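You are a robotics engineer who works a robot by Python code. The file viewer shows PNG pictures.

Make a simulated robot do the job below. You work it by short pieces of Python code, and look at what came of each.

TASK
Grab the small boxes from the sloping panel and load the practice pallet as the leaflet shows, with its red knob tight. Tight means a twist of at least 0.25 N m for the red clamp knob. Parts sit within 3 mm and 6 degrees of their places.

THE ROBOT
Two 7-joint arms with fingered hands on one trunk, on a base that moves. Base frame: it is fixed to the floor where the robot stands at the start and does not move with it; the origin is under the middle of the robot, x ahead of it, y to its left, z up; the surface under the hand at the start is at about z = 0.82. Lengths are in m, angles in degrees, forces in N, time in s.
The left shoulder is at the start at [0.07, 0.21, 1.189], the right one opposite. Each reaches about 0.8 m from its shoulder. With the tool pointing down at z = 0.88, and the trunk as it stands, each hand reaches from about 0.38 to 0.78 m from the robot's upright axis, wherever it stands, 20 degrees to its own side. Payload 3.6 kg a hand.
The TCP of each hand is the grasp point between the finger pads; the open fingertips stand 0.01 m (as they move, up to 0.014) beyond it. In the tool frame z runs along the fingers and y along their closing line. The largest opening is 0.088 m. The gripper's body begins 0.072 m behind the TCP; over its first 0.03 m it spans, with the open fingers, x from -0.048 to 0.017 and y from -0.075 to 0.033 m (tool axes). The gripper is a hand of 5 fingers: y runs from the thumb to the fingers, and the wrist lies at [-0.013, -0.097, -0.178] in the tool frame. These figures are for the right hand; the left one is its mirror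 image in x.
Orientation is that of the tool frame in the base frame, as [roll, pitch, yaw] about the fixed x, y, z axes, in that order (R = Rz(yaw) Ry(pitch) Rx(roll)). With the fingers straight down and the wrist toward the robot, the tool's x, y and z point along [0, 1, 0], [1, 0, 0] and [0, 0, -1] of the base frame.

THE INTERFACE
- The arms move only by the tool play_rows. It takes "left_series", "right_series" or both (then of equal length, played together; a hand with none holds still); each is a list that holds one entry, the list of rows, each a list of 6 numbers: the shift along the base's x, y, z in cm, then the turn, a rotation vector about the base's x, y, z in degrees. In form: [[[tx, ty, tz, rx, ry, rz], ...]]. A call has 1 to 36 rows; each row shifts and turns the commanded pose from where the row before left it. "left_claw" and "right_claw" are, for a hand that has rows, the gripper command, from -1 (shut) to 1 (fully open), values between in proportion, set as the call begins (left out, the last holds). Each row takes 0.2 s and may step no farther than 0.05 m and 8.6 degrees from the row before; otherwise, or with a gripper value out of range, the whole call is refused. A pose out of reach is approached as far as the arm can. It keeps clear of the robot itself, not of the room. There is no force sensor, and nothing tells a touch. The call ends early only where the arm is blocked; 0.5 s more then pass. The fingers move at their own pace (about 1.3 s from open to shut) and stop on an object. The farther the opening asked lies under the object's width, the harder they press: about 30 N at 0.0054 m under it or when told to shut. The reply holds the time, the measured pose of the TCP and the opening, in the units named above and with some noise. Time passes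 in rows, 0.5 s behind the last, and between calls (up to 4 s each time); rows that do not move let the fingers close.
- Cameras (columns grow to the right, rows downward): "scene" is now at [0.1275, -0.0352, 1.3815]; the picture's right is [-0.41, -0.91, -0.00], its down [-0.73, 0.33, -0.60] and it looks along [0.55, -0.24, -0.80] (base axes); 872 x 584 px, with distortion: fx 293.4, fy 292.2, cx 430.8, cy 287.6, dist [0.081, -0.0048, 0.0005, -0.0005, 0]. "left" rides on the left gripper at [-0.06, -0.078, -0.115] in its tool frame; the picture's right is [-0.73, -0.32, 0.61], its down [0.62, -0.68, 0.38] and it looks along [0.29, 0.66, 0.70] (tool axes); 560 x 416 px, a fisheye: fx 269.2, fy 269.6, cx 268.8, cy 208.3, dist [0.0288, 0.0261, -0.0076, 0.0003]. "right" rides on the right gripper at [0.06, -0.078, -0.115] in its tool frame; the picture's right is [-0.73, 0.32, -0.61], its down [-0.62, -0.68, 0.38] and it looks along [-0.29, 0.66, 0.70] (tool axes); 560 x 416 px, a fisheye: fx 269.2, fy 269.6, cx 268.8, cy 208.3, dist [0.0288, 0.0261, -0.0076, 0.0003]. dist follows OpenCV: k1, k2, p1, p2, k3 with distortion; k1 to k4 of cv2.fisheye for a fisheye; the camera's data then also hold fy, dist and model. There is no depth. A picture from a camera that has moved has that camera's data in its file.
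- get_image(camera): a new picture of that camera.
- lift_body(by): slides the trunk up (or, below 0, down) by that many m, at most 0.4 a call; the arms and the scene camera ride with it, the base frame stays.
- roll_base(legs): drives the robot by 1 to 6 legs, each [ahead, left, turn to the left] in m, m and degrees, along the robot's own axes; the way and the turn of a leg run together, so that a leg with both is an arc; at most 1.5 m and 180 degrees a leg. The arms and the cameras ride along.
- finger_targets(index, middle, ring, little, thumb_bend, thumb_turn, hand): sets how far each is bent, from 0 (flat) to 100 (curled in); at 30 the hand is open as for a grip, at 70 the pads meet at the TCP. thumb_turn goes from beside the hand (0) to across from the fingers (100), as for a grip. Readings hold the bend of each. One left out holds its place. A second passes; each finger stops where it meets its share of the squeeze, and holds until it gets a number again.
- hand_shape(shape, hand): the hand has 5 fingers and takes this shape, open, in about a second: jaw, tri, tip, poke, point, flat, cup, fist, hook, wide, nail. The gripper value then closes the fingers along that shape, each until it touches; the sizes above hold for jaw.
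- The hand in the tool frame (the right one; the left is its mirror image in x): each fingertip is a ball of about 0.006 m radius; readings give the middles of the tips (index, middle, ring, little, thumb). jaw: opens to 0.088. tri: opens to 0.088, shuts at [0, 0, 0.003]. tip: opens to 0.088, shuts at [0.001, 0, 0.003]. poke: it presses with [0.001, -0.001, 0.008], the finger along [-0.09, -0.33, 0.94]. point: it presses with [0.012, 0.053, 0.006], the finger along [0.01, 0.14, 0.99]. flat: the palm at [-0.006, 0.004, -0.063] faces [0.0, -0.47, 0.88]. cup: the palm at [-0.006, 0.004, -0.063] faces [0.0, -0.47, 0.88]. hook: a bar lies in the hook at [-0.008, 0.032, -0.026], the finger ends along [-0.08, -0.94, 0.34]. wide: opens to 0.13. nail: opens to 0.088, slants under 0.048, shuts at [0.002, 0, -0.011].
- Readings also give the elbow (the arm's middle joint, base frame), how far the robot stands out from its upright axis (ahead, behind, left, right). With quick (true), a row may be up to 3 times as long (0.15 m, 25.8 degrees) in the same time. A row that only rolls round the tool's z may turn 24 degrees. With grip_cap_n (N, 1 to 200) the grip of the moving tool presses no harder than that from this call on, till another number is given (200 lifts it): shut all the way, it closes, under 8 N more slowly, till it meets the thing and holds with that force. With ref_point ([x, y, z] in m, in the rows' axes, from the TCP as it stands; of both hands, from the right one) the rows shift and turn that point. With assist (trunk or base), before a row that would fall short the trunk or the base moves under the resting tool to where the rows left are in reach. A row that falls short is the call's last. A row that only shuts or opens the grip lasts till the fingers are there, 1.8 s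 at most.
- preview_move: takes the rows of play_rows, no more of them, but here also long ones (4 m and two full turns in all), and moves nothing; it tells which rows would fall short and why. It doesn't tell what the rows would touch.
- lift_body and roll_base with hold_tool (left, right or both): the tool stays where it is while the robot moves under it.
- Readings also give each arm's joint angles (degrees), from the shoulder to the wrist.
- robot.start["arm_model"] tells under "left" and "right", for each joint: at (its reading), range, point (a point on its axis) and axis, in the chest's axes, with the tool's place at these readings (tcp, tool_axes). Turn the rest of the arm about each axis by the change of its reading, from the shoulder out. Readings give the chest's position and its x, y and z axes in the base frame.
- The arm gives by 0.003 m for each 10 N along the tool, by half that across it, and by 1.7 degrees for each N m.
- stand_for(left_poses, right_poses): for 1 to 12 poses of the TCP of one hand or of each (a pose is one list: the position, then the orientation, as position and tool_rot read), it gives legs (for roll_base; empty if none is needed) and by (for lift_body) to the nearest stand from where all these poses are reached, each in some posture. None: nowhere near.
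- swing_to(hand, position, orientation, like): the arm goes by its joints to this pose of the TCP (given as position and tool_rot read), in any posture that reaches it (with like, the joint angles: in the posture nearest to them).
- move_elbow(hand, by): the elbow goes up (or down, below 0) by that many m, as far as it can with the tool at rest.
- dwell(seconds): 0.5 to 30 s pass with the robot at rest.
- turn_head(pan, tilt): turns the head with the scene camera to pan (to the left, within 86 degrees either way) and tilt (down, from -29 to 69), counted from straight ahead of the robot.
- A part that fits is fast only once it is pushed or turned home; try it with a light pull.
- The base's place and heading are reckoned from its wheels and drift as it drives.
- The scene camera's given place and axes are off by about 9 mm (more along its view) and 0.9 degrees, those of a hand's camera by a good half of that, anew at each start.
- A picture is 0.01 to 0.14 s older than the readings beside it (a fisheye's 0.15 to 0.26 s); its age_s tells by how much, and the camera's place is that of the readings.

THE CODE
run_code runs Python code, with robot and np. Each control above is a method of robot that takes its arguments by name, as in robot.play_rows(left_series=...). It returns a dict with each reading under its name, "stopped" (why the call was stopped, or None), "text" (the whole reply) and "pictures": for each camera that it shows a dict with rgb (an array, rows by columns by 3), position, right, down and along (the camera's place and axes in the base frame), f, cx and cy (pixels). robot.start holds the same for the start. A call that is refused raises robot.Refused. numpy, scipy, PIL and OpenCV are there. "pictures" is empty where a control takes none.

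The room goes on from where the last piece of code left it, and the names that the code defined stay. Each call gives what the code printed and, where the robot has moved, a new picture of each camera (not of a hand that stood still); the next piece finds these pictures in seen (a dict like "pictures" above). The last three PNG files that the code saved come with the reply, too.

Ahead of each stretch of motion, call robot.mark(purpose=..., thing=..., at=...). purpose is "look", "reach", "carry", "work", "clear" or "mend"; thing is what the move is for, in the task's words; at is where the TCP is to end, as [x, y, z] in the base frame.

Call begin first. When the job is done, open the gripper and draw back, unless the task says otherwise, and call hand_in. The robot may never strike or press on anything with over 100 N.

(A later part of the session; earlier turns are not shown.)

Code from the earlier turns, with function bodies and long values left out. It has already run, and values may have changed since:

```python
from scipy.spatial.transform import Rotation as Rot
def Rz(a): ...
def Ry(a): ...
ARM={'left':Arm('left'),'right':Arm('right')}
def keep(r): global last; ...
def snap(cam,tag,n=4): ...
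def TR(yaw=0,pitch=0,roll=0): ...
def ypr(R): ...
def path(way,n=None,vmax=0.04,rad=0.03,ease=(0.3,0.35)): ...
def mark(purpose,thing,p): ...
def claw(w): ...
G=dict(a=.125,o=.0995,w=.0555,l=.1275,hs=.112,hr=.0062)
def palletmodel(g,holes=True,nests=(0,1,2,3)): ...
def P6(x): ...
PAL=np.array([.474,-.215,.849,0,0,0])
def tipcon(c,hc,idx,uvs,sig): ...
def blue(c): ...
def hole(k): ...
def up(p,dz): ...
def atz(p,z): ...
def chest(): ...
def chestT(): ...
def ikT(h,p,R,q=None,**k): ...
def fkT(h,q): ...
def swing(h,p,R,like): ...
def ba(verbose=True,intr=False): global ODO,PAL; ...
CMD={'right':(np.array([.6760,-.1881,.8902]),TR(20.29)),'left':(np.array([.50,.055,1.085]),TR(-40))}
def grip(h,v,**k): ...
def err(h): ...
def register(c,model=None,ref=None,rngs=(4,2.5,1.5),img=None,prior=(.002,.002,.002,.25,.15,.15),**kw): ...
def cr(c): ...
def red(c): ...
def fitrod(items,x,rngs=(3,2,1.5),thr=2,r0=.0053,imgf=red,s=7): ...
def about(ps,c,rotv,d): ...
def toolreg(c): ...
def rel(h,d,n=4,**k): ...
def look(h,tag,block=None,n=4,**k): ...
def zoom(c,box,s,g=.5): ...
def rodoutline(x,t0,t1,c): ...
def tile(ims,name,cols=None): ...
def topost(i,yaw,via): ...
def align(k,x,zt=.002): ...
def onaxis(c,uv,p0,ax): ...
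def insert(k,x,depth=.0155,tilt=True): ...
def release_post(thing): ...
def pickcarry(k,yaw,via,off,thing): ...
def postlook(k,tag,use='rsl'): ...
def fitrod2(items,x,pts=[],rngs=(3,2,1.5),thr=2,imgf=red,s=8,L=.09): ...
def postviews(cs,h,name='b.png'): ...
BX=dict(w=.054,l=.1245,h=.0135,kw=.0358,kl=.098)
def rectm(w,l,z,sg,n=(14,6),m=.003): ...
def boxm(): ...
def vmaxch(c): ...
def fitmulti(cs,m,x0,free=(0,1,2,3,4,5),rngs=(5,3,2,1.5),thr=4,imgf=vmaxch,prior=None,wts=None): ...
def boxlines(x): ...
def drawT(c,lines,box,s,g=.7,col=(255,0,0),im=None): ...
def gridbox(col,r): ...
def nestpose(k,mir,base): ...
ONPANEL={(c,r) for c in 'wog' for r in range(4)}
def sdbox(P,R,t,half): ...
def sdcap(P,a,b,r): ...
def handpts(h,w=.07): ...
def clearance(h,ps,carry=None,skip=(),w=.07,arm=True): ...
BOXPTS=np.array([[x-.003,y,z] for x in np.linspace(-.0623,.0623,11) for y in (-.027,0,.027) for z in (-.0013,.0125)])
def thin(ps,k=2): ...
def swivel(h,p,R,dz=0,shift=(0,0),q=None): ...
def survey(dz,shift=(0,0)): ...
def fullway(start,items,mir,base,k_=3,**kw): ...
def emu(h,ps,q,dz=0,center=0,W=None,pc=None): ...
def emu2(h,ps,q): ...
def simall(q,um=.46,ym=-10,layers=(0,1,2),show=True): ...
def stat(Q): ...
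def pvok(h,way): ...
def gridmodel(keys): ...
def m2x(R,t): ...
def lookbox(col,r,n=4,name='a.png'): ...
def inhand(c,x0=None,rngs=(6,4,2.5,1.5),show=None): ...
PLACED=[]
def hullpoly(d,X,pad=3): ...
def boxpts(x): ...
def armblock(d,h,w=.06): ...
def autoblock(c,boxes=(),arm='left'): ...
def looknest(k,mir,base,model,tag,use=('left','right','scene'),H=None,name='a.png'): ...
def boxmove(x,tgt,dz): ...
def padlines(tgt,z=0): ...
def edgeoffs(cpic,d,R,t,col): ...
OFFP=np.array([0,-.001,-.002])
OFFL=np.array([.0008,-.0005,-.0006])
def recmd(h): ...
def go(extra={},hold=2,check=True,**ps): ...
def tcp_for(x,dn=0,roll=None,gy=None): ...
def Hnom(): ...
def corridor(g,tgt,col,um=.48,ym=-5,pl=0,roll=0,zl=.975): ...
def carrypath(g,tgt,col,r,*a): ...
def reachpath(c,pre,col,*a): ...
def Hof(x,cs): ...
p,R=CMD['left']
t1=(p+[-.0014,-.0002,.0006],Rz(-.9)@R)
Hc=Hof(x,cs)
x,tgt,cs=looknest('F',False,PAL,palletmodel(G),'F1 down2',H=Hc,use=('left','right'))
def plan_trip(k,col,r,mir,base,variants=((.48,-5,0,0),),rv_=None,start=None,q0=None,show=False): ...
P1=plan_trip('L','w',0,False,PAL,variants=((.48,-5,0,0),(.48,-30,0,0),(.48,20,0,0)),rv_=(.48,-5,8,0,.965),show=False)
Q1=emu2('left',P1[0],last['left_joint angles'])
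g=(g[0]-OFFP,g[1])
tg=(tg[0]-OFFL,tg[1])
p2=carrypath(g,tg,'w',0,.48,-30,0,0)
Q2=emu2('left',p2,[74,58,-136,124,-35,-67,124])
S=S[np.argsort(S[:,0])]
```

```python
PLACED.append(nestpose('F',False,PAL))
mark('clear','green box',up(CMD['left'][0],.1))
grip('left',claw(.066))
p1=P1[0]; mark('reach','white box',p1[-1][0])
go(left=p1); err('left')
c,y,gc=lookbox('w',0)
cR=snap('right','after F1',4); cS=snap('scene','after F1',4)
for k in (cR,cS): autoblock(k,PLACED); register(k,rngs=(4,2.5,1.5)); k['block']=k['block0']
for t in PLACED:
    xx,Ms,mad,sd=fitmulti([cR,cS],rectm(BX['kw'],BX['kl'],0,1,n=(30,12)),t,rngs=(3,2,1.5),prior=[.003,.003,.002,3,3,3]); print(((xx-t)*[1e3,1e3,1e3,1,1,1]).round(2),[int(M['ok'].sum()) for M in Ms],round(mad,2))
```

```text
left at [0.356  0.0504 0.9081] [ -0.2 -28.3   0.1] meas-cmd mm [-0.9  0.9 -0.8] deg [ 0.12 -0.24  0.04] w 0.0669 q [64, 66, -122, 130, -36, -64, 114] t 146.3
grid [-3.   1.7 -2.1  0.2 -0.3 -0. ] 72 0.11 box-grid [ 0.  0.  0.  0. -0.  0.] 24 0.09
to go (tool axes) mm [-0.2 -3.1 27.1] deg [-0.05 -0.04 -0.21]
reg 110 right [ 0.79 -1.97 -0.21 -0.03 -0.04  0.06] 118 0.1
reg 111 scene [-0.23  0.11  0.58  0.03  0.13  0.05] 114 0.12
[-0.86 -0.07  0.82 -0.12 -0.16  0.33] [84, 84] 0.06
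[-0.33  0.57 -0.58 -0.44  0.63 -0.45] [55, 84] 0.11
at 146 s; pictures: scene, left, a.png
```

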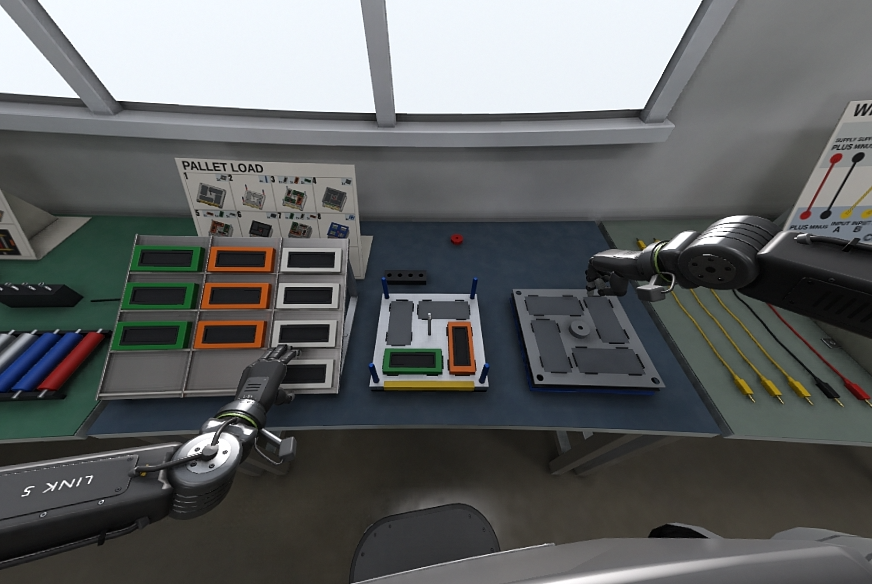

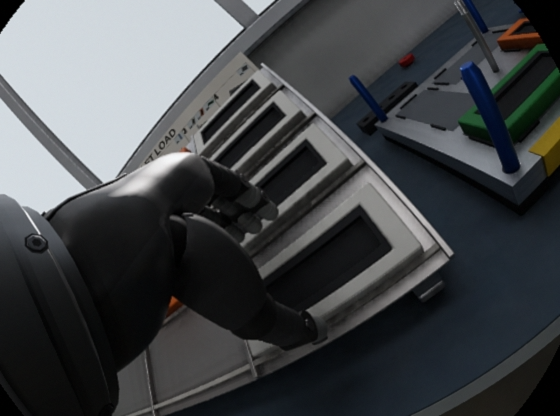

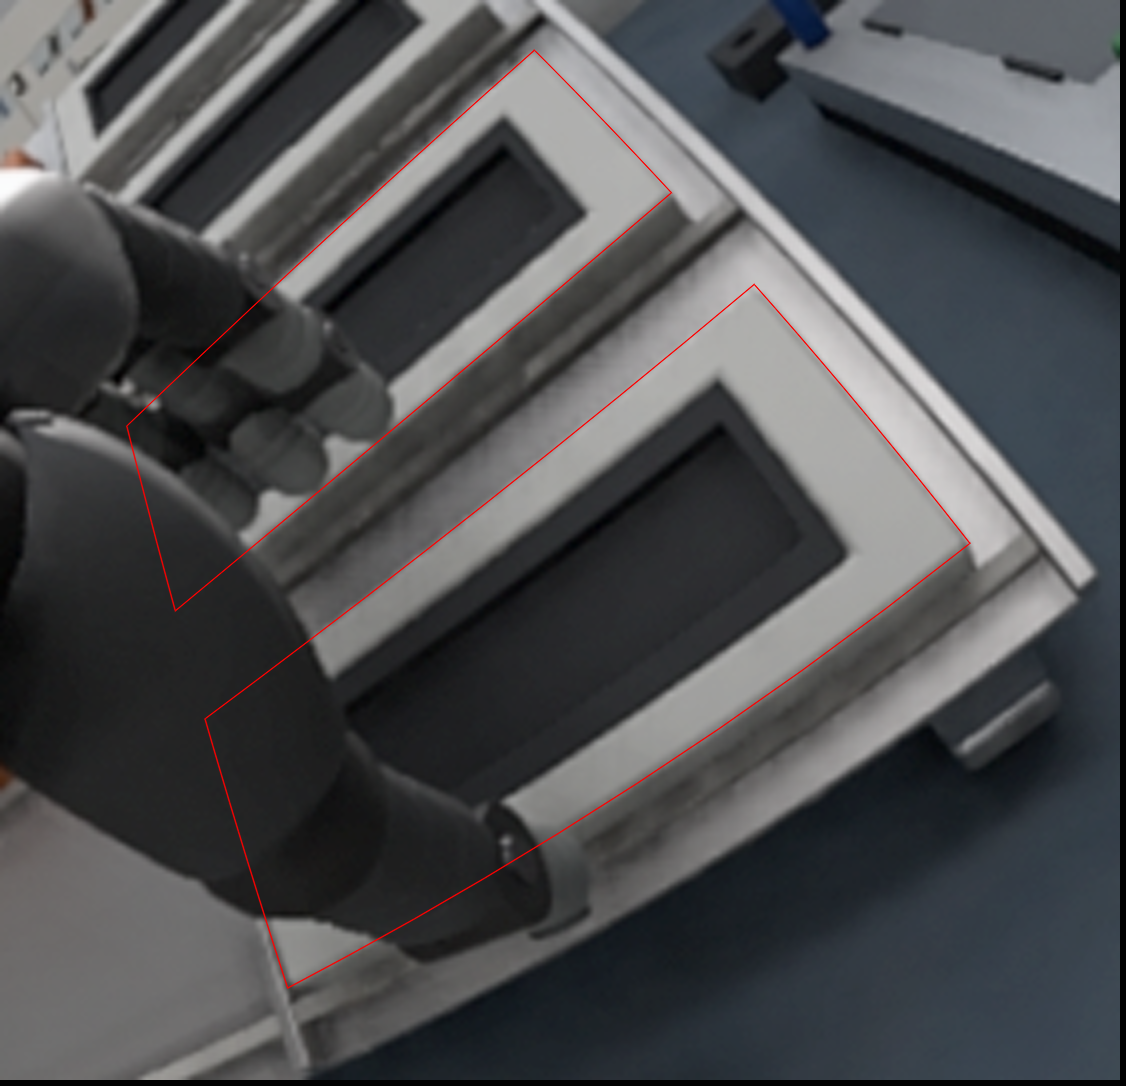

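```python
def takebox(col,r,gc):
    go(dict(left_claw=claw(.064)),left=path([CMD['left'],gc],n=4),hold=1)
    go(dict(left_claw=claw(.0495)),left=[CMD['left']],hold=3)
    err('left'); ONPANEL.discard((col,r))
    c=snap('left',f'held {col}{r}',4); return inhand(c,Hnom(),show='a.png')
Hh=takebox('w',0,gc)
import time
def clr(h,ps,Qs=None,carry=None,skip=(),w=.07):
    """least clearance at each pose (hand, load, forearm)"""
    S=handpts(h,w); Rp,tp=P6(gridbox('o',0)); Ps=[];rs=[]
    for i,(p,R) in enumerate(ps):
        P=p+S[:,:3]@R.T; r=S[:,3]
        if carry is not None: P=np.vstack([P,p+carry@R.T]); r=np.r_[r,np.zeros(len(carry))]
        if Qs is not None:
            J=fkT(h,Qs[i])[2]; P=np.vstack([P,np.linspace(J[5],J[3],6)]); r=np.r_[r,np.linspace(.04,.06,6)]
        Ps.append(P); rs.append(r)
    n=len(Ps[0]); P=np.vstack(Ps); r=np.concatenate(rs)
    D=[sdbox(P,Rp,tp+Rp@np.array([.1225,0,-.0155]),np.array([.163,.221,.006])),sdcap(P,PAL[:3],up(PAL[:3],.084),.004),sdbox(P,Ry(-60),np.array([.74,.181,.955]),np.array([.157,.21,.003]))]
    D+=[sdcap(P,hole(k),up(hole(k),.07),.0057) for k in ('FL','FR','BL','BR')]
    for b in ONPANEL-set(skip):
        Rb_,tb=P6(gridbox(*b)); D.append(sdbox(P,Rb_,tb-Rb_[:,2]*.007,np.array([.027,.0623,.007])))
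    return (np.min(D,0)-r).reshape(len(ps),n).min(1)
def emu3(h,ps,q):
    Q=[np.array(q,float)]
    for a,b in zip(ps[:-1],ps[1:]): Q.append(emu2(h,[a,b],Q[-1])[-1])
    return np.array(Q)
def tripway(g,tgt,z):
    n=-g[1][:,2]; way=[g,(g[0]+n*.03,g[1],.015)]
    for k in range(0,len(z)-2,6): way.append((np.array(z[k:k+3]),TR(*z[k+3:k+6]),.06))
    return way+[(atz(tgt[0],z[-2]),Ry(z[-1])@tgt[1],.03),tgt]
def optway(g,tgt,z0,q0,back=False,carry=None,skip=(),secs=20,seed=0,want=.022):
    """via points between a box on the panel (g) and a nest (tgt); back: from the nest to the pre-grasp"""
    rng=np.random.default_rng(seed); A=ARM['left']
    def mk(z):
        w=tripway(g,tgt,z)
        if back: w=[w[-1]]+w[2:-1][::-1]+[(g[0]-g[1][:,2]*.025,g[1])]
        return path(w,vmax=.042,ease=(.25,.33))
    def cost(z,show=False):
        ps=mk(z); Q=emu3('left',ps+([g] if back else []),q0); P=np.array([p for p,R in ps]); c=clr('left',ps,Q,carry,skip)
        lim=np.minimum(want,.004+.45*np.linalg.norm(P-g[0],axis=1)); lim=np.where(np.linalg.norm((P-tgt[0])[:,:2],axis=1)<.006,np.minimum(lim,c[0 if back else -1]-.003),lim)
        m=np.minimum(Q-A.rng[:,0],A.rng[:,1]-Q).min(1); dq=np.abs(np.diff(Q,axis=0)); L=np.linalg.norm(np.diff(P,axis=0),axis=1).sum()
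        Rl=sum(np.linalg.norm(Rot.from_matrix(b[1]@a[1].T).as_rotvec()) for a,b in zip(ps[:-1],ps[1:]))
        J=L*10+Rl+dq.sum()/300+np.clip(lim-c,0,1).sum()*200+np.clip(4.5-m,0,99).sum()*.15+np.clip(dq.max(1)-18,0,99).sum()*.03
        if show: print('  rows',len(ps)-1,'len',round(L,3),'clear mm',(c*1e3).round().astype(int).tolist(),'\n ',stat(Q),'max step',dq.max().round(),Q[-1].round(),'J',round(J,2))
        return J
    z=np.array(z0,float); sg=np.r_[np.tile([.015,.02,.01,8,5,4],(len(z)-2)//6),.006,4]; best=cost(z); t0=time.time(); it=0
    while time.time()-t0<secs:
        it+=1; y=z+sg*rng.normal(size=len(z))*(rng.random(len(z))<.45)*rng.choice([.35,.7,1.3]); y[-2]=max(y[-2],.955); y[-1]=np.clip(y[-1],-10,10); J=cost(y)
        if J<best: z,best=y,J
    cost(z,True); ps=mk(z); print('  z',z.round(3).tolist(),it,pvok('left',ps)); return ps,z
tg=tcp_for(nestpose('L',False,PAL),.007); tg=(tg[0]-OFFL,tg[1])
p2,z=optway(CMD['left'],tg,[.40,-.06,.975,-25,-12,0,.975,0],last['left_joint angles'],carry=BOXPTS)
print(emu3('left',p2,last['left_joint angles']).round())
```

```text
left at [0.3656 0.0488 0.8835] [ -0.2 -28.3   0.2] meas-cmd mm [-1.4 -0.5 -0.1] deg [ 0.31 -0.13 -0.06] w 0.0515 q [61, 63, -121, 124, -38, -64, 117] t 149.6
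in hand (box axes) mm/deg [ 0.79 -1.17  0.3  -0.05 -0.39 -0.88] sd [0.34 0.03 0.55 0.09 0.43 0.16] 49 0.09
  rows 19 len 0.384 clear mm [-5, 2, 18, 23, 22, 26, 25, 32, 30, 25, 23, 25, 36, 45, 33, 17, 14, 14, 14, 14] 
  q6max 44 q2max 67 margin 14(j4) travel 365 max step 11.0 [  81.    9. -127.   52.  -24.   44.   90.] J 9.75
  z [0.397, -0.067, 0.982, -44.094, -29.69, 0.93, 0.955, 0.004] 231 (True, 'every row is in reach')
[[  61.   63. -121.  124.  -38.  -64.  117.]
 [  62.   63. -121.  124.  -37.  -63.  117.]
 [  63.   66. -122.  128.  -36.  -63.  115.]
 [  66.   67. -122.  130.  -36.  -59.  112.]
 [  69.   67. -122.  130.  -36.  -51.  110.]
 [  72.   67. -122.  130.  -36.  -43.  108.]
 [  76.   65. -122.  129.  -35.  -35.  106.]
 [  80.   63. -121.  127.  -33.  -26.  105.]
 [  84.   59. -122.  124.  -30.  -18.  103.]
 [  90.   54. -125.  118.  -27.  -11.  101.]
 [  95.   47. -128.  112.  -24.   -3.  101.]
 [  97.   40. -130.  104.  -23.    5.  102.]
 [  98.   33. -130.   96.  -23.   15.  102.]
 [  97.   26. -129.   86.  -24.   25.  101.]
 [  96.   19. -129.   75.  -24.   36.  100.]
 [  93.   14. -128.   65.  -24.   43.   97.]
 [  88.   11. -128.   60.  -24.   43.   95.]
 [  85.   10. -127.   56.  -24.   44.   92.]
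 [  82.    9. -127.   53.  -24.   44.   91.]
 [  81.    9. -127.   52.  -24.   44.   90.]]
at 150 s; pictures: scene, left, a.png
```

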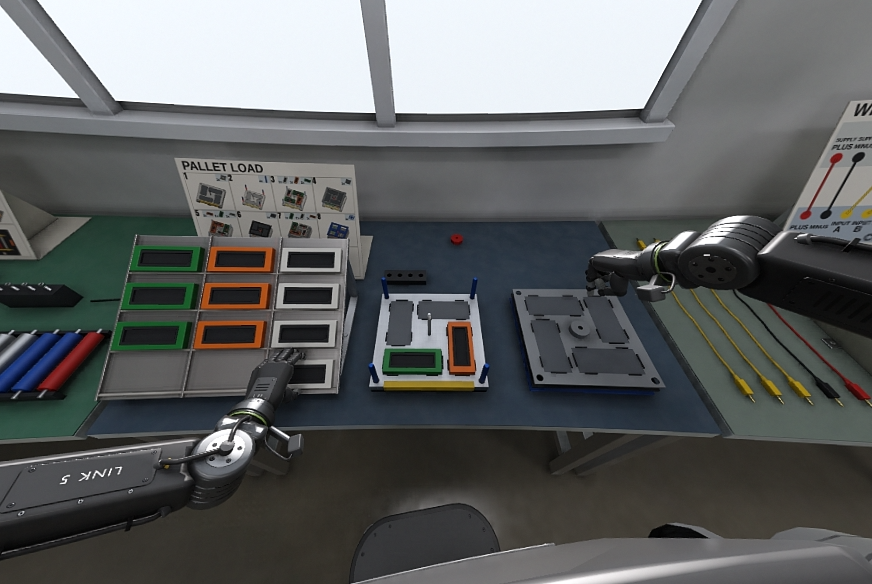

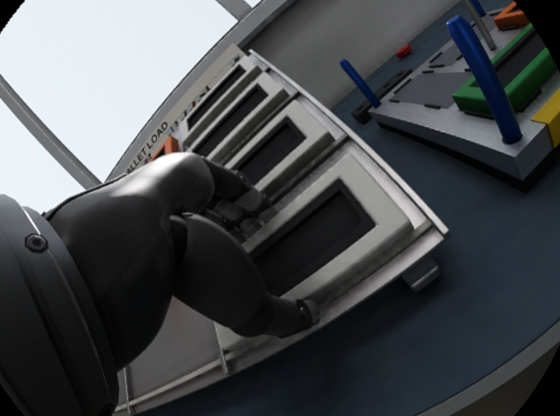

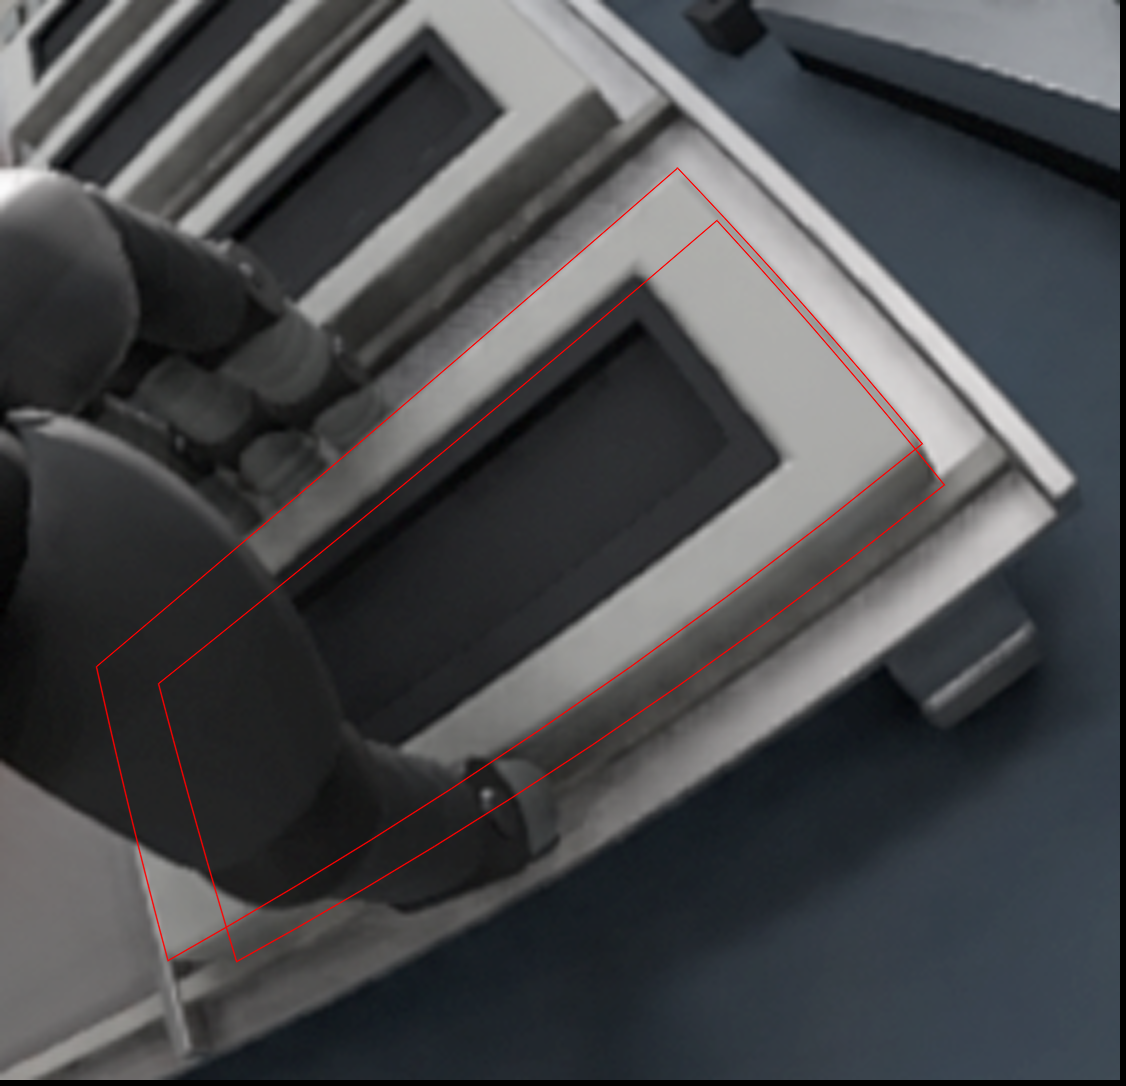

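```python
mark('carry','white box',tg[0])
go(left=p2); err('left')
x,tgt,cs=looknest('L',False,PAL,palletmodel(G),'L1 above',H=Hnom())
```

```text
left at [ 0.5153 -0.142   0.8697] [-90.1  -0.   -0.1] meas-cmd mm [-0.5 -1.4 -1.1] deg [-0.04  0.09  0.14] w 0.0508 q [81, 11, -123, 55, -30, 43, 94] t 154.0
reg 113 left [-0.17  0.18 -1.    0.02 -0.05 -0.03] 48 0.14
reg 114 right [-0.16 -0.42 -0.12  0.08 -0.07  0.13] 82 0.07
reg 115 scene [-0.43  0.23  0.99  0.02 -0.03  0.05] 70 0.14
tool reg-cmd [-0.3 -1.6 -0.1] in hand [-0.3 -1.5 -0.6  0.9 -0.7  0.8]
box-nest left only [-2.6 -0.5  7.4  0.9 -0.1  0.4] all [-2.57 -0.85  6.85  1.02 -0.75  0.69] sd [0.02 0.02 0.04 0.04 0.11 0.07] [49, 35, 63] 0.1
at 154 s; pictures: scene, left, a.png
```

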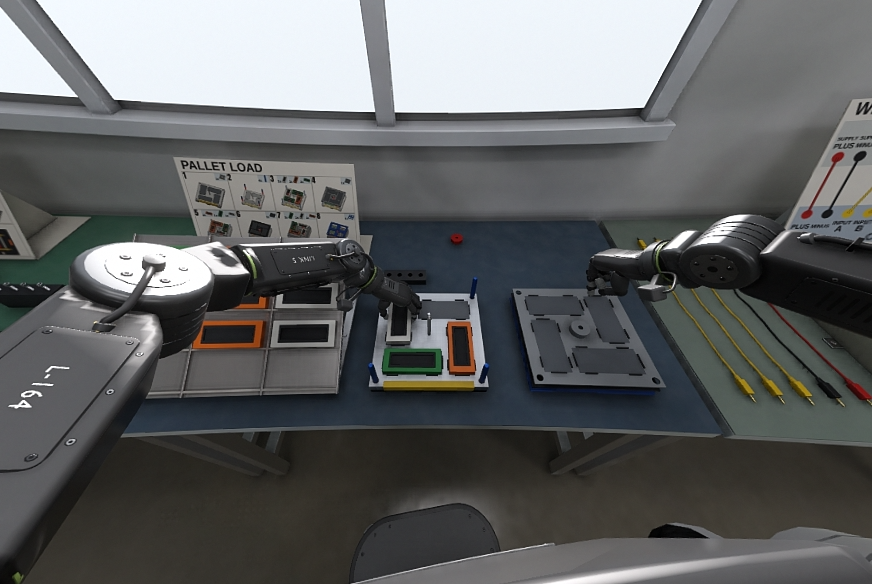

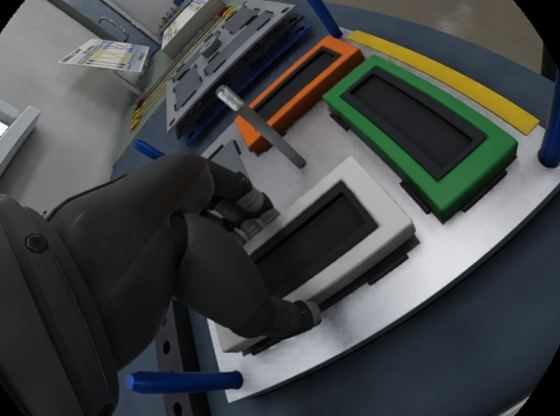

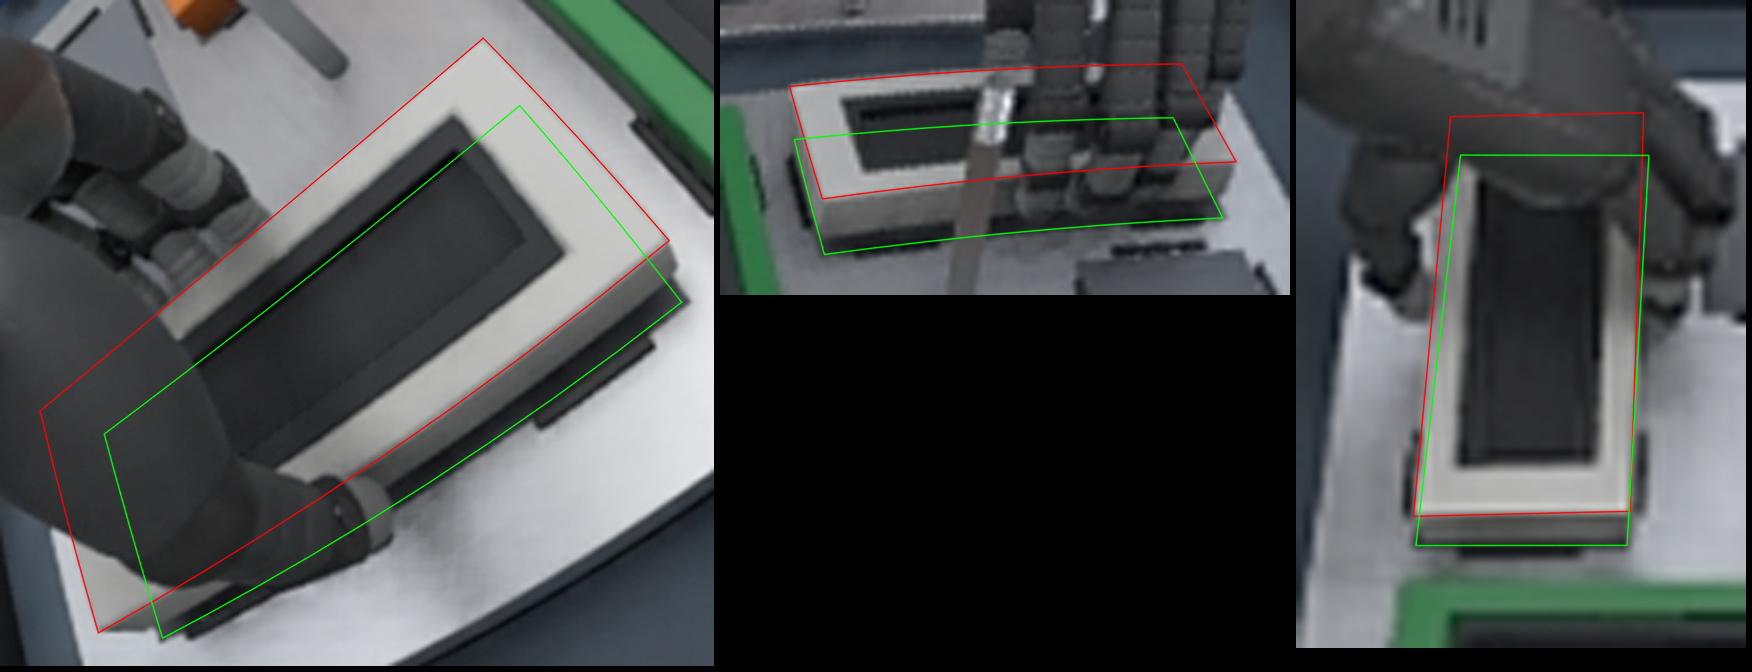

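```python
def debias(x,lev=True):
    xx=x.copy(); xx[4]=x[4]+.7 if lev else 0
    if not lev: xx[5]=0
    xx[:3]+=Rz(x[3])@np.array([0,.0002,0]); return xx
t1=boxmove(debias(x),tgt,.0042); print(t1[0]-CMD['left'][0],ypr(t1[1]))
go(left=path([CMD['left'],t1],n=3)); err('left')
x,tgt,cs=looknest('L',False,PAL,palletmodel(G),'L1 above2',H=Hof(x,cs))
```

```text
[ 0.0024  0.0008 -0.0027] [-91.2115   0.0389  -0.6867]
left at [ 0.5182 -0.1413  0.8651] [-91.   -0.   -0.9] meas-cmd mm [ 0.1 -1.4 -3. ] deg [-0.08  0.18  0.18] w 0.0508 q [80, 10, -123, 52, -30, 46, 92] t 155.1
reg 116 left [ 0.03  0.4  -2.07 -0.08  0.11 -0.14] 64 0.15
reg 117 right [-0.21 -0.5   0.2   0.08 -0.07  0.16] 77 0.07
reg 118 scene [-0.41  0.23  0.89  0.04 -0.02  0.05] 70 0.14
tool reg-cmd [-0.1 -1.8 -0.7] in hand [ 0.  -1.2 -1.1  0.1 -0.5  0.9]
box-nest left only [ 0.2 -0.3  3.5 -0.8 -0.2 -0.2] all [ 0.24 -0.52  3.19 -0.65 -0.44  0.1 ] sd [0.02 0.02 0.04 0.03 0.09 0.06] [49, 34, 61] 0.08
at 155 s; pictures: scene, left, a.png
```

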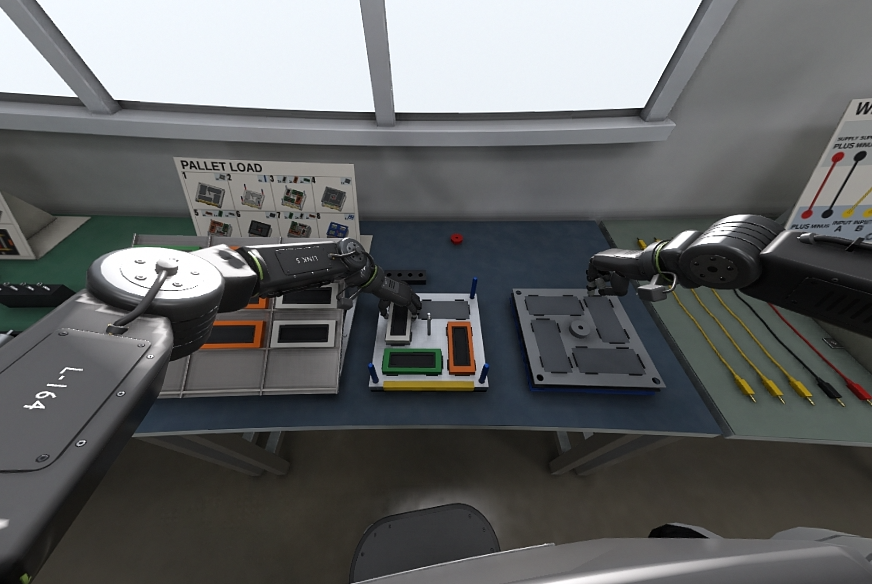

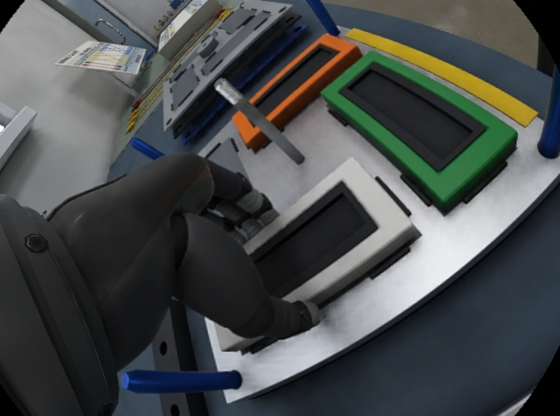

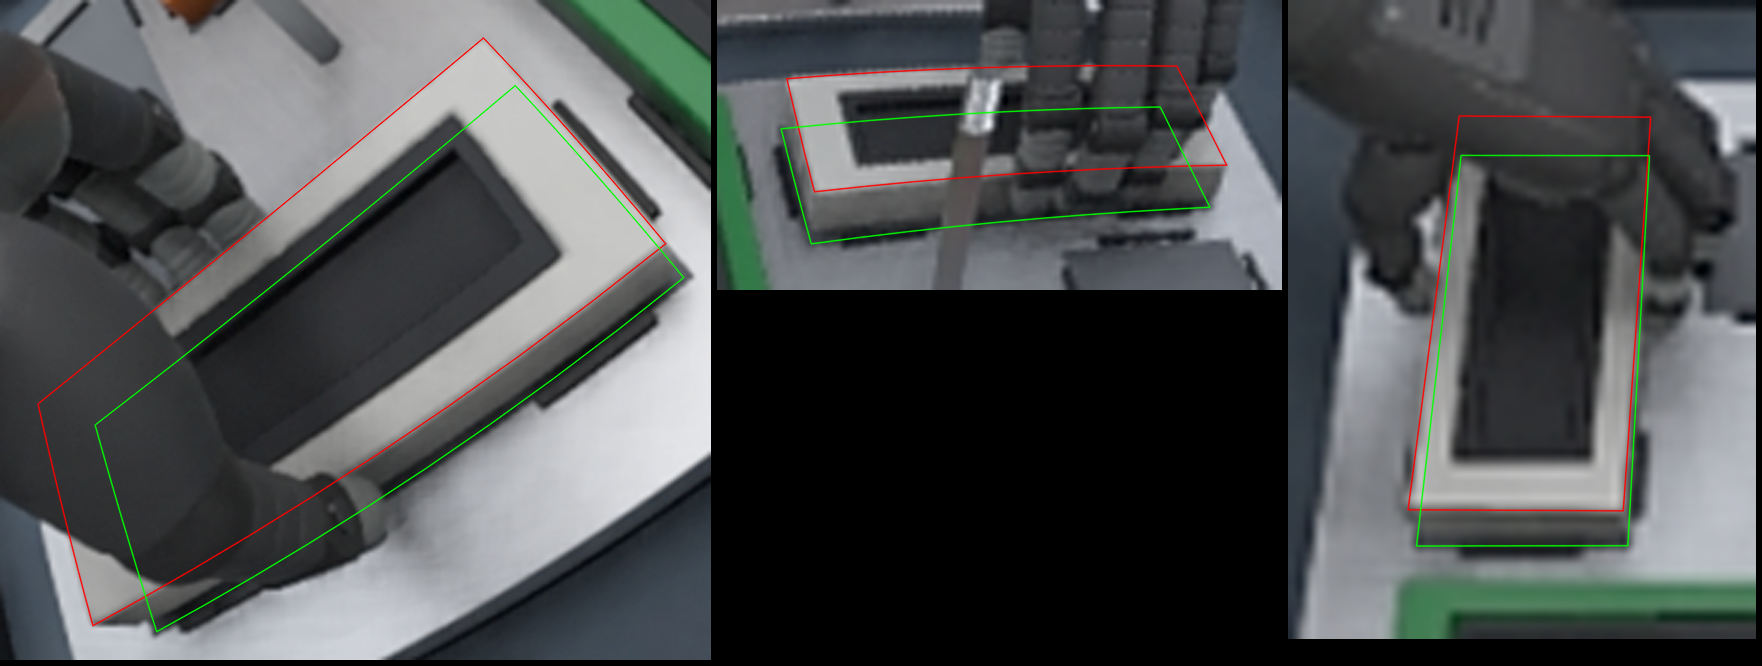

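```python
def lowerbox(x,tgt,dz=-.0007,lev=False):
    t1=boxmove(debias(x,lev),tgt,dz); print('move',((t1[0]-CMD['left'][0])*1e3).round(1),ypr(t1[1]).round(1))
    mid=(atz(t1[0],CMD['left'][0][2]-.0003),t1[1])
    go(left=[CMD['left'],mid]+path([mid,t1],n=2)[1:]); err('left')
lowerbox(x,tgt)
x,tgt,cs=looknest('L',False,PAL,palletmodel(G),'L1 down',H=Hof(x,cs))
```

```text
move [-0.5  0.6 -3.9] [-90.6   0.   -0.7]
left at [ 0.5175 -0.1413  0.8633] [-90.5   0.1  -0.8] meas-cmd mm [-0.2 -2.  -0.9] deg [0.05 0.11 0.08] w 0.0508 q [80, 10, -123, 52, -30, 46, 92] t 156.7
reg 119 left [-0.22 -1.27 -1.18  0.08 -0.   -0.06] 47 0.06
reg 120 right [-0.25 -0.67  0.07  0.07 -0.08  0.15] 72 0.08
reg 121 scene [-0.39  0.24  0.94  0.02 -0.04  0.05] 71 0.12
tool reg-cmd [ 0.1 -0.8  0.3] in hand [-0.  -1.3  0.2 -0.1 -0.5 -0.8]
box-nest left only [ 0.   0.4  0.5 -0.6 -1.  -2. ] all [-0.01  1.02  1.61 -0.49 -0.31 -1.64] sd [0.02 0.02 0.04 0.04 0.09 0.06] [49, 33, 60] 0.08
at 157 s; pictures: scene, a.png
```

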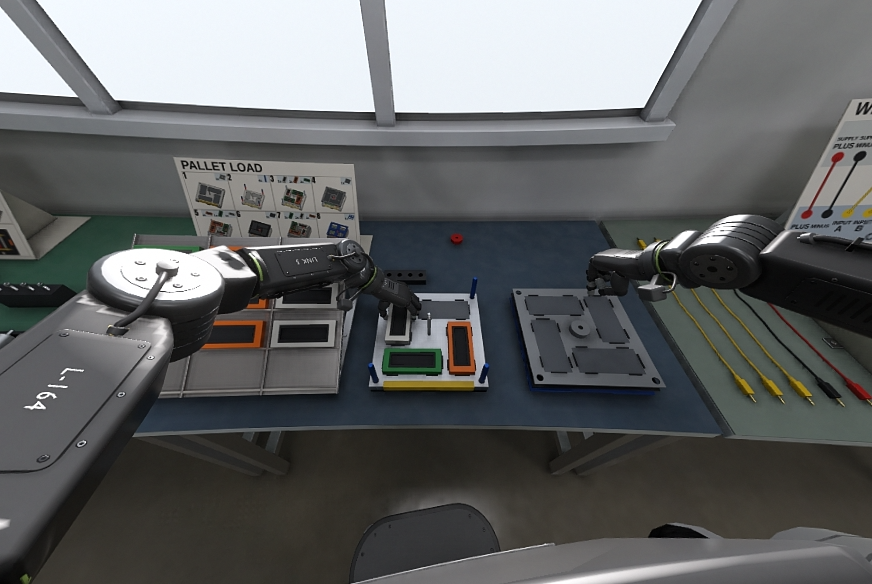

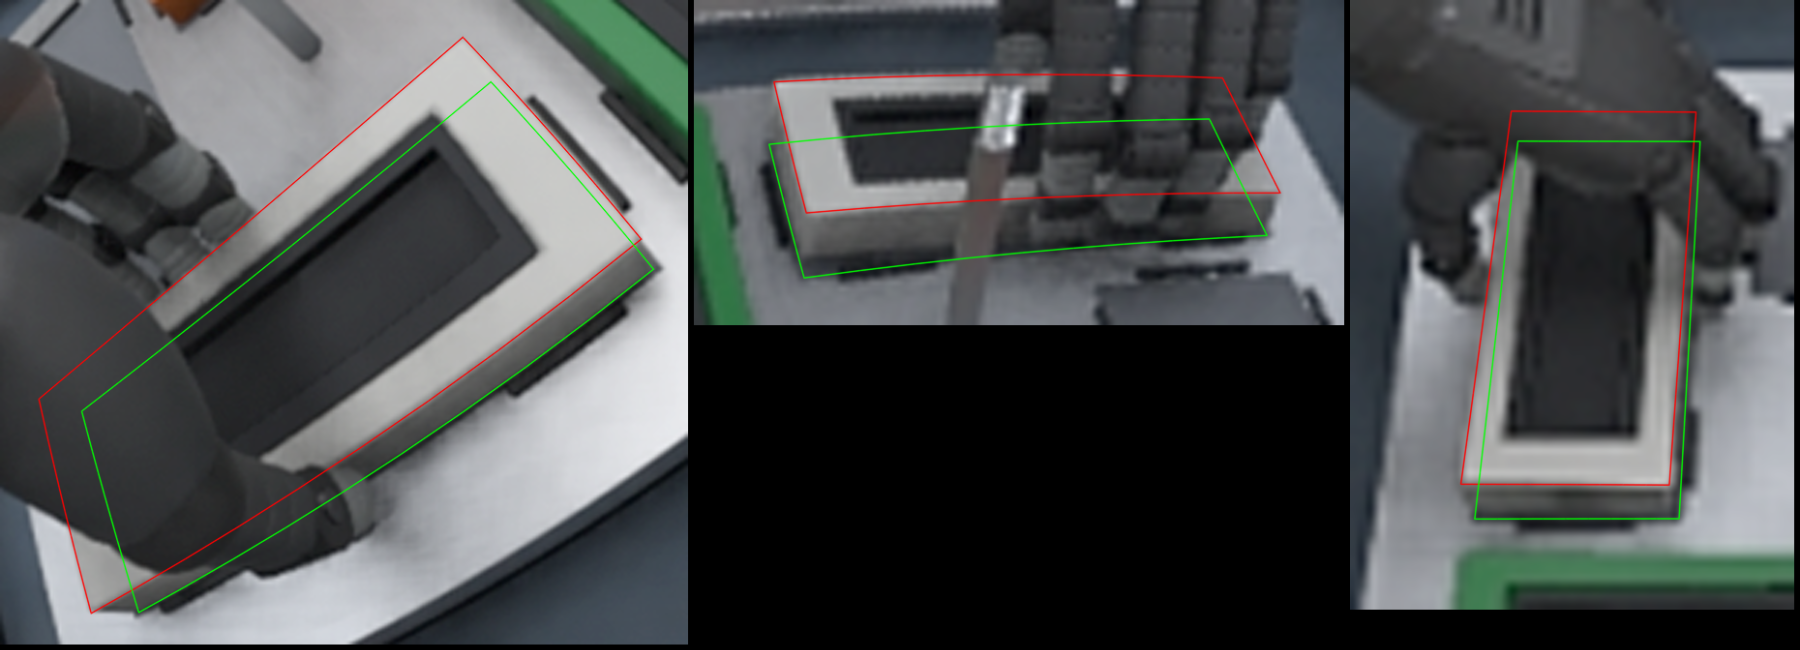

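```python
p,R=CMD['left']; t1=(p+[0,-.0012,.0003],Rz(.6)@R)
go(left=path([CMD['left'],t1],n=2)); err('left')
x,tgt,cs=looknest('L',False,PAL,palletmodel(G),'L1 down2',H=Hof(x,cs))
```

```text
left at [ 0.5173 -0.1409  0.8626] [-90.1   0.2  -0.9] meas-cmd mm [-0.4 -0.4 -1.9] deg [ 0.13  0.17 -0.16] w 0.05 q [80, 10, -123, 52, -30, 45, 93] t 158.1
reg 122 left [-0.07 -0.04 -0.62 -0.01  0.03  0.01] 51 0.12
reg 123 right [-0.08 -0.64 -0.02  0.07 -0.08  0.13] 71 0.07
reg 124 scene [-0.43  0.19  0.9   0.04 -0.01  0.05] 70 0.13
tool reg-cmd [-0.4 -0.4 -1.3] in hand [ 0.2 -1.6 -0.4  0.8 -0.5  0.9]
box-nest left only [-0.8  0.4  0.2  0.7  0.2 -0.2] all [-0.85  0.06 -0.3   0.85 -0.3   0.07] sd [0.02 0.02 0.04 0.04 0.11 0.07] [49, 33, 63] 0.09
at 158 s; pictures: scene, a.png
```

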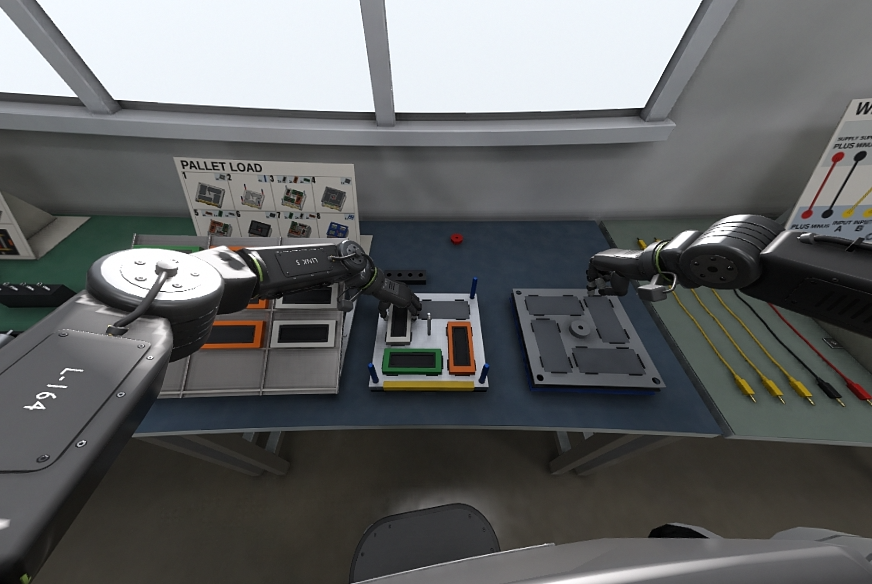

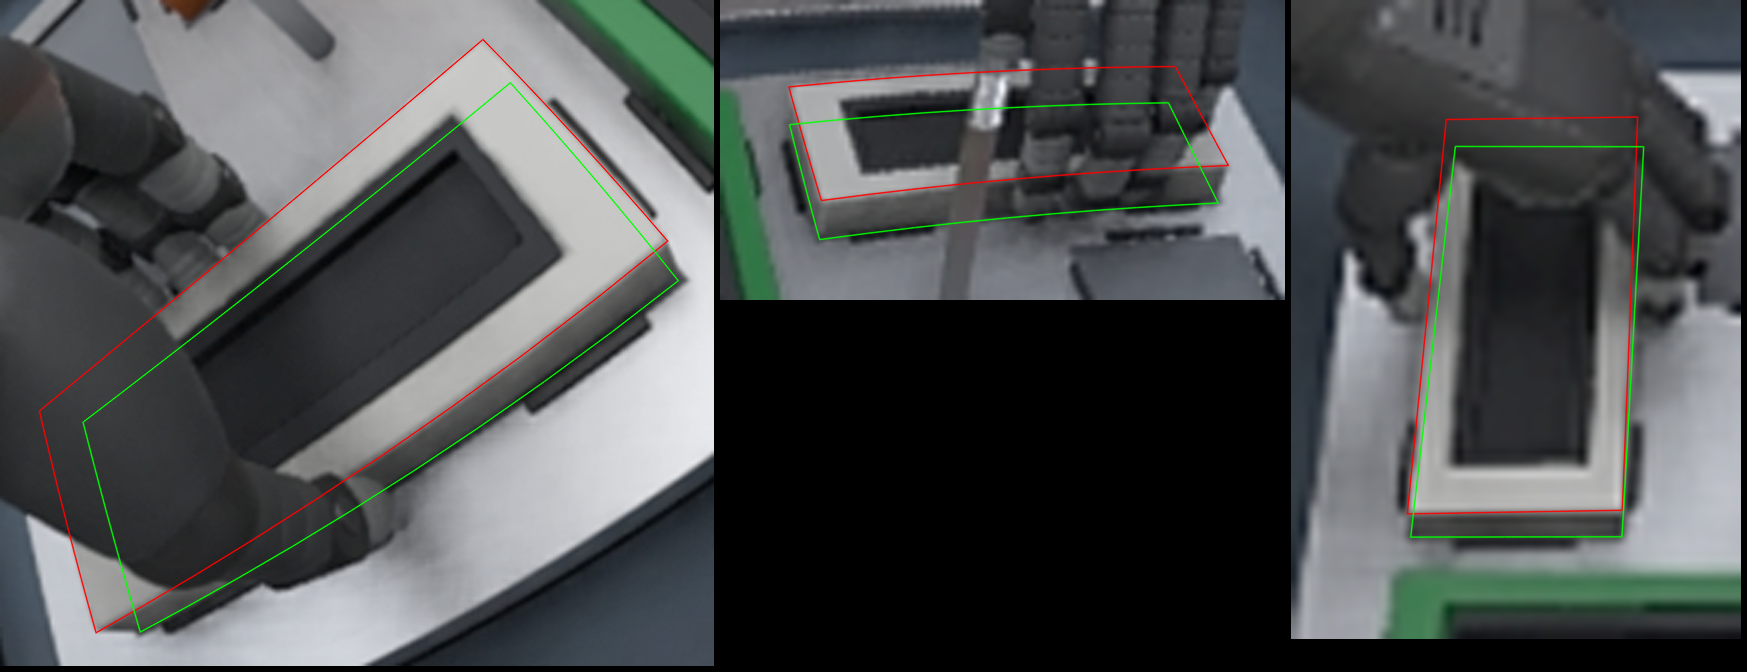

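```python
PLACED.append(nestpose('L',False,PAL))
HELD=dict(roll=0,gy=.003)
def gpose(col,r): g=tcp_for(gridbox(col,r)); return (g[0]-OFFP,g[1])
def npose(k,mir,base,dz=.007): tg=tcp_for(nestpose(k,mir,base),dz); return (tg[0]-OFFL,tg[1])
g=gpose('g',1)
S=swivel('left',*g); S=S[np.argsort(S[:,0])]; print(S[::4].round(1))
p1,z1=optway(g,CMD['left'],[.43,.20,.99,-10,-22,0,.46,-.03,1.0,-50,-12,0,.96,0],last['left_joint angles'],back=True,secs=25)
Q1=emu3('left',p1+[g],last['left_joint angles']); print(Q1[::2].round())
p2,z2=optway(g,npose('B',False,PAL),[.44,.20,.99,-3,-20,0,.48,.0,1.0,-5,-8,0,.96,0],Q1[-1],carry=BOXPTS,skip=[('g',1)],secs=20)
print(emu3('left',p2,Q1[-1])[::2].round())
```

```text
[[  -1.8   54.8   -0.1   79.8  -84.3   23.3  135.1   36.9    0.     0.3    1.1]
 [  -1.    47.8    8.2   79.8  -93.2   30.8  135.4   36.6    0.     0.2    1.1]
 [   1.3   40.2   16.2   79.8 -101.    38.8  133.7   38.3    0.     0.2    1. ]
 [   4.3   68.7  -23.3   79.8  -45.5    9.6  112.8   59.2    0.     0.3    1.1]
 [   6.7   29.2   28.    79.8 -111.9   50.7  128.7   30.3    0.     0.2    1. ]
 [   9.9   72.2  -33.6   79.8  -16.5    7.4   88.3   64.2    0.     0.3    1.2]
 [  15.    74.2  -41.5   79.8    6.4    7.2   68.1   64.2    0.     0.3    1.2]
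 [  22.1   75.9  -51.5   79.8   28.6    8.    48.8   64.2    0.     0.3    1.2]
 [  30.2   77.1  -62.2   79.8   43.8    9.4   36.2   64.2    0.     0.3    1.2]
 [  45.5   78.2  -81.4   79.8   59.7   12.2   24.3   64.2    0.     0.3    1.2]
 [  63.7   78.  -103.9   79.8   70.8   15.8   17.5   43.1    0.1    0.3    1.2]
 [  82.1   76.  -127.5   79.8   80.    20.4   13.6   19.5    0.1    0.3    1.2]
 [  93.8   22.8 -215.5   79.8  137.8   74.9   37.5  -68.5    0.3    0.2    1.3]
 [  98.4   29.5 -207.7   79.8  130.2   68.9   31.5  -60.7    0.2    0.2    1.3]
 [ 103.5   65.8 -163.2   79.8   95.8   33.3   12.5  -16.2    0.1    0.3    1.3]
 [ 106.    48.2 -187.7   79.8  112.4   51.3   19.2  -40.7    0.2    0.3    1.3]]
  rows 21 len 0.592 clear mm [20, 23, 31, 31, 39, 37, 22, 30, 41, 42, 43, 45, 44, 42, 39, 35, 31, 27, 22, 20, 19, 19] 
  q6max 46 q2max 83 margin 23(j3) travel 464 max step 10.0 [ 51.  78. -88.  80.  64.  13.  22.] J 9.19
  z [0.432, 0.19, 0.985, -41.179, -31.598, 3.601, 0.457, -0.006, 0.999, -77.001, -11.904, -1.816, 0.964, -0.059] 195 (True, 'every row is in reach')
[[  80.   10. -123.   52.  -30.   45.   93.]
 [  83.   11. -123.   54.  -30.   46.   95.]
 [  91.   14. -124.   64.  -29.   46.  101.]
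 [  96.   30. -124.   80.  -28.   41.  101.]
 [  97.   47. -123.   90.  -27.   39.   97.]
 [  93.   63. -120.   94.  -23.   34.   90.]
 [  83.   74. -112.   94.  -11.   31.   77.]
 [  72.   80. -104.   92.    8.   27.   61.]
 [  66.   83. -100.   90.   25.   20.   51.]
 [  58.   83.  -94.   87.   46.   14.   36.]
 [  53.   83.  -88.   85.   62.   12.   23.]
 [  51.   78.  -88.   80.   64.   13.   22.]]
  rows 23 len 0.726 clear mm [-3, 2, 16, 22, 31, 40, 50, 55, 56, 51, 45, 40, 35, 30, 30, 48, 42, 35, 28, 15, 15, 15, 15, 15] 
  q6max 13 q2max 87 margin 7(j6) travel 464 max step 10.0 [ 61.  -2. -90.  62.  28. -62.  72.] J 12.19
  z [0.419, 0.167, 1.006, -26.996, -17.116, 8.332, 0.509, -0.099, 1.02, -11.455, 2.689, 2.415, 0.957, 1.05] 164 (False, "left hand would fall short: row 7, 8, 9, 10, 11, 12, 13, 14, 15, 16, 17, 18, 19, 20, 21, 22 (row 7: the arm would meet the robot's body; short by 0.034 m and 4.")
[[ 51.  78. -88.  80.  64.  13.  22.]
 [ 52.  82. -88.  84.  64.  12.  21.]
 [ 54.  86. -86.  96.  63.   4.  17.]
 [ 63.  87. -89. 108.  63.  -8.  10.]
 [ 65.  81. -85. 117.  51. -25.  23.]
 [ 67.  67. -82. 119.  44. -45.  38.]
 [ 70.  50. -82. 114.  45. -62.  47.]
 [ 73.  33. -82. 104.  46. -72.  54.]
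 [ 71.  18. -84.  91.  41. -74.  62.]
 [ 69.   4. -85.  76.  36. -73.  68.]
 [ 64.  -0. -88.  68.  31. -67.  71.]
 [ 62.  -2. -90.  63.  28. -62.  71.]]
at 158 s; pictures: scene
```

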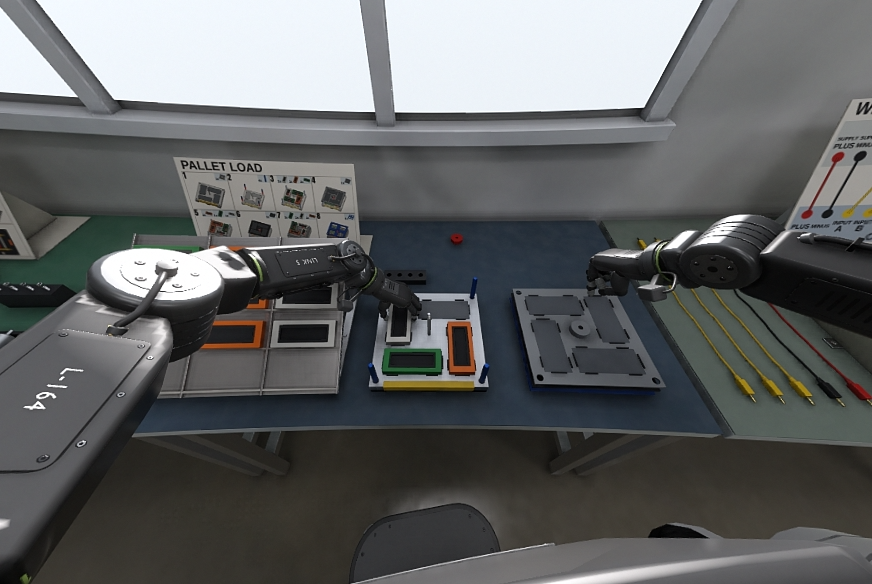

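```python
ok=pvok('left',thin(p1)+thin(p2)); print(ok)
if ok[0]:
    mark('clear','white box',up(CMD['left'][0],.1)); grip('left',claw(.066))
    mark('reach','green box',g[0]); go(left=p1); err('left')
    c,y,gc=lookbox('g',1)
    def checkplaced(model=None,base=None,boxes=None,cams=('right','scene')):
        cs=[snap(k,'check',4) for k in cams]; boxes=PLACED[-4:] if boxes is None else boxes
        for k in cs: autoblock(k,PLACED); register(k,model=model,ref=base,rngs=(4,2.5,1.5)); k['block']=k['block0']
        for t in boxes:
            xx,Ms,mad,sd=fitmulti(cs,rectm(BX['kw'],BX['kl'],0,1,n=(30,12)),t,rngs=(3,2,1.5),prior=[.003,.003,.002,3,3,3]); print(((xx-t)*[1e3,1e3,1e3,1,1,1]).round(2),[int(M['ok'].sum()) for M in Ms],round(mad,2))
        return cs
    checkplaced()
```

```text
(True, 'every row is in reach')
left at [0.4284 0.34   0.9434] [ -0.2 -28.2  -0.2] meas-cmd mm [ 0.1  0.1 -3. ] deg [-0.19 -0.13 -0.14] w 0.0662 q [47, 83, -83, 86, 64, 12, 20] t 164.7
grid [-1.   1.4  0.4 -0.1  0.2 -0.1] 198 0.17 box-grid [-0.  -0.2  0.1  0.3 -0.   0. ] 25 0.08
to go (tool axes) mm [ 0.1 -0.2 23.8] deg [ 0.32  0.27 -0.23]
reg 126 right [-0.24  0.64  0.03  0.16 -0.08  0.06] 72 0.08
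reg 127 scene [-0.14  0.21  0.69  0.07 -0.09  0.03] 90 0.12
[-1.1  -0.03  0.91 -0.18 -0.38  0.38] [84, 84] 0.08
[-0.42  0.55 -0.27 -0.44  1.26 -0.39] [55, 84] 0.13
[-0.61  0.27 -0.07  0.41 -0.56 -0.19] [72, 84] 0.11
at 165 s; pictures: scene, left, a.png
```

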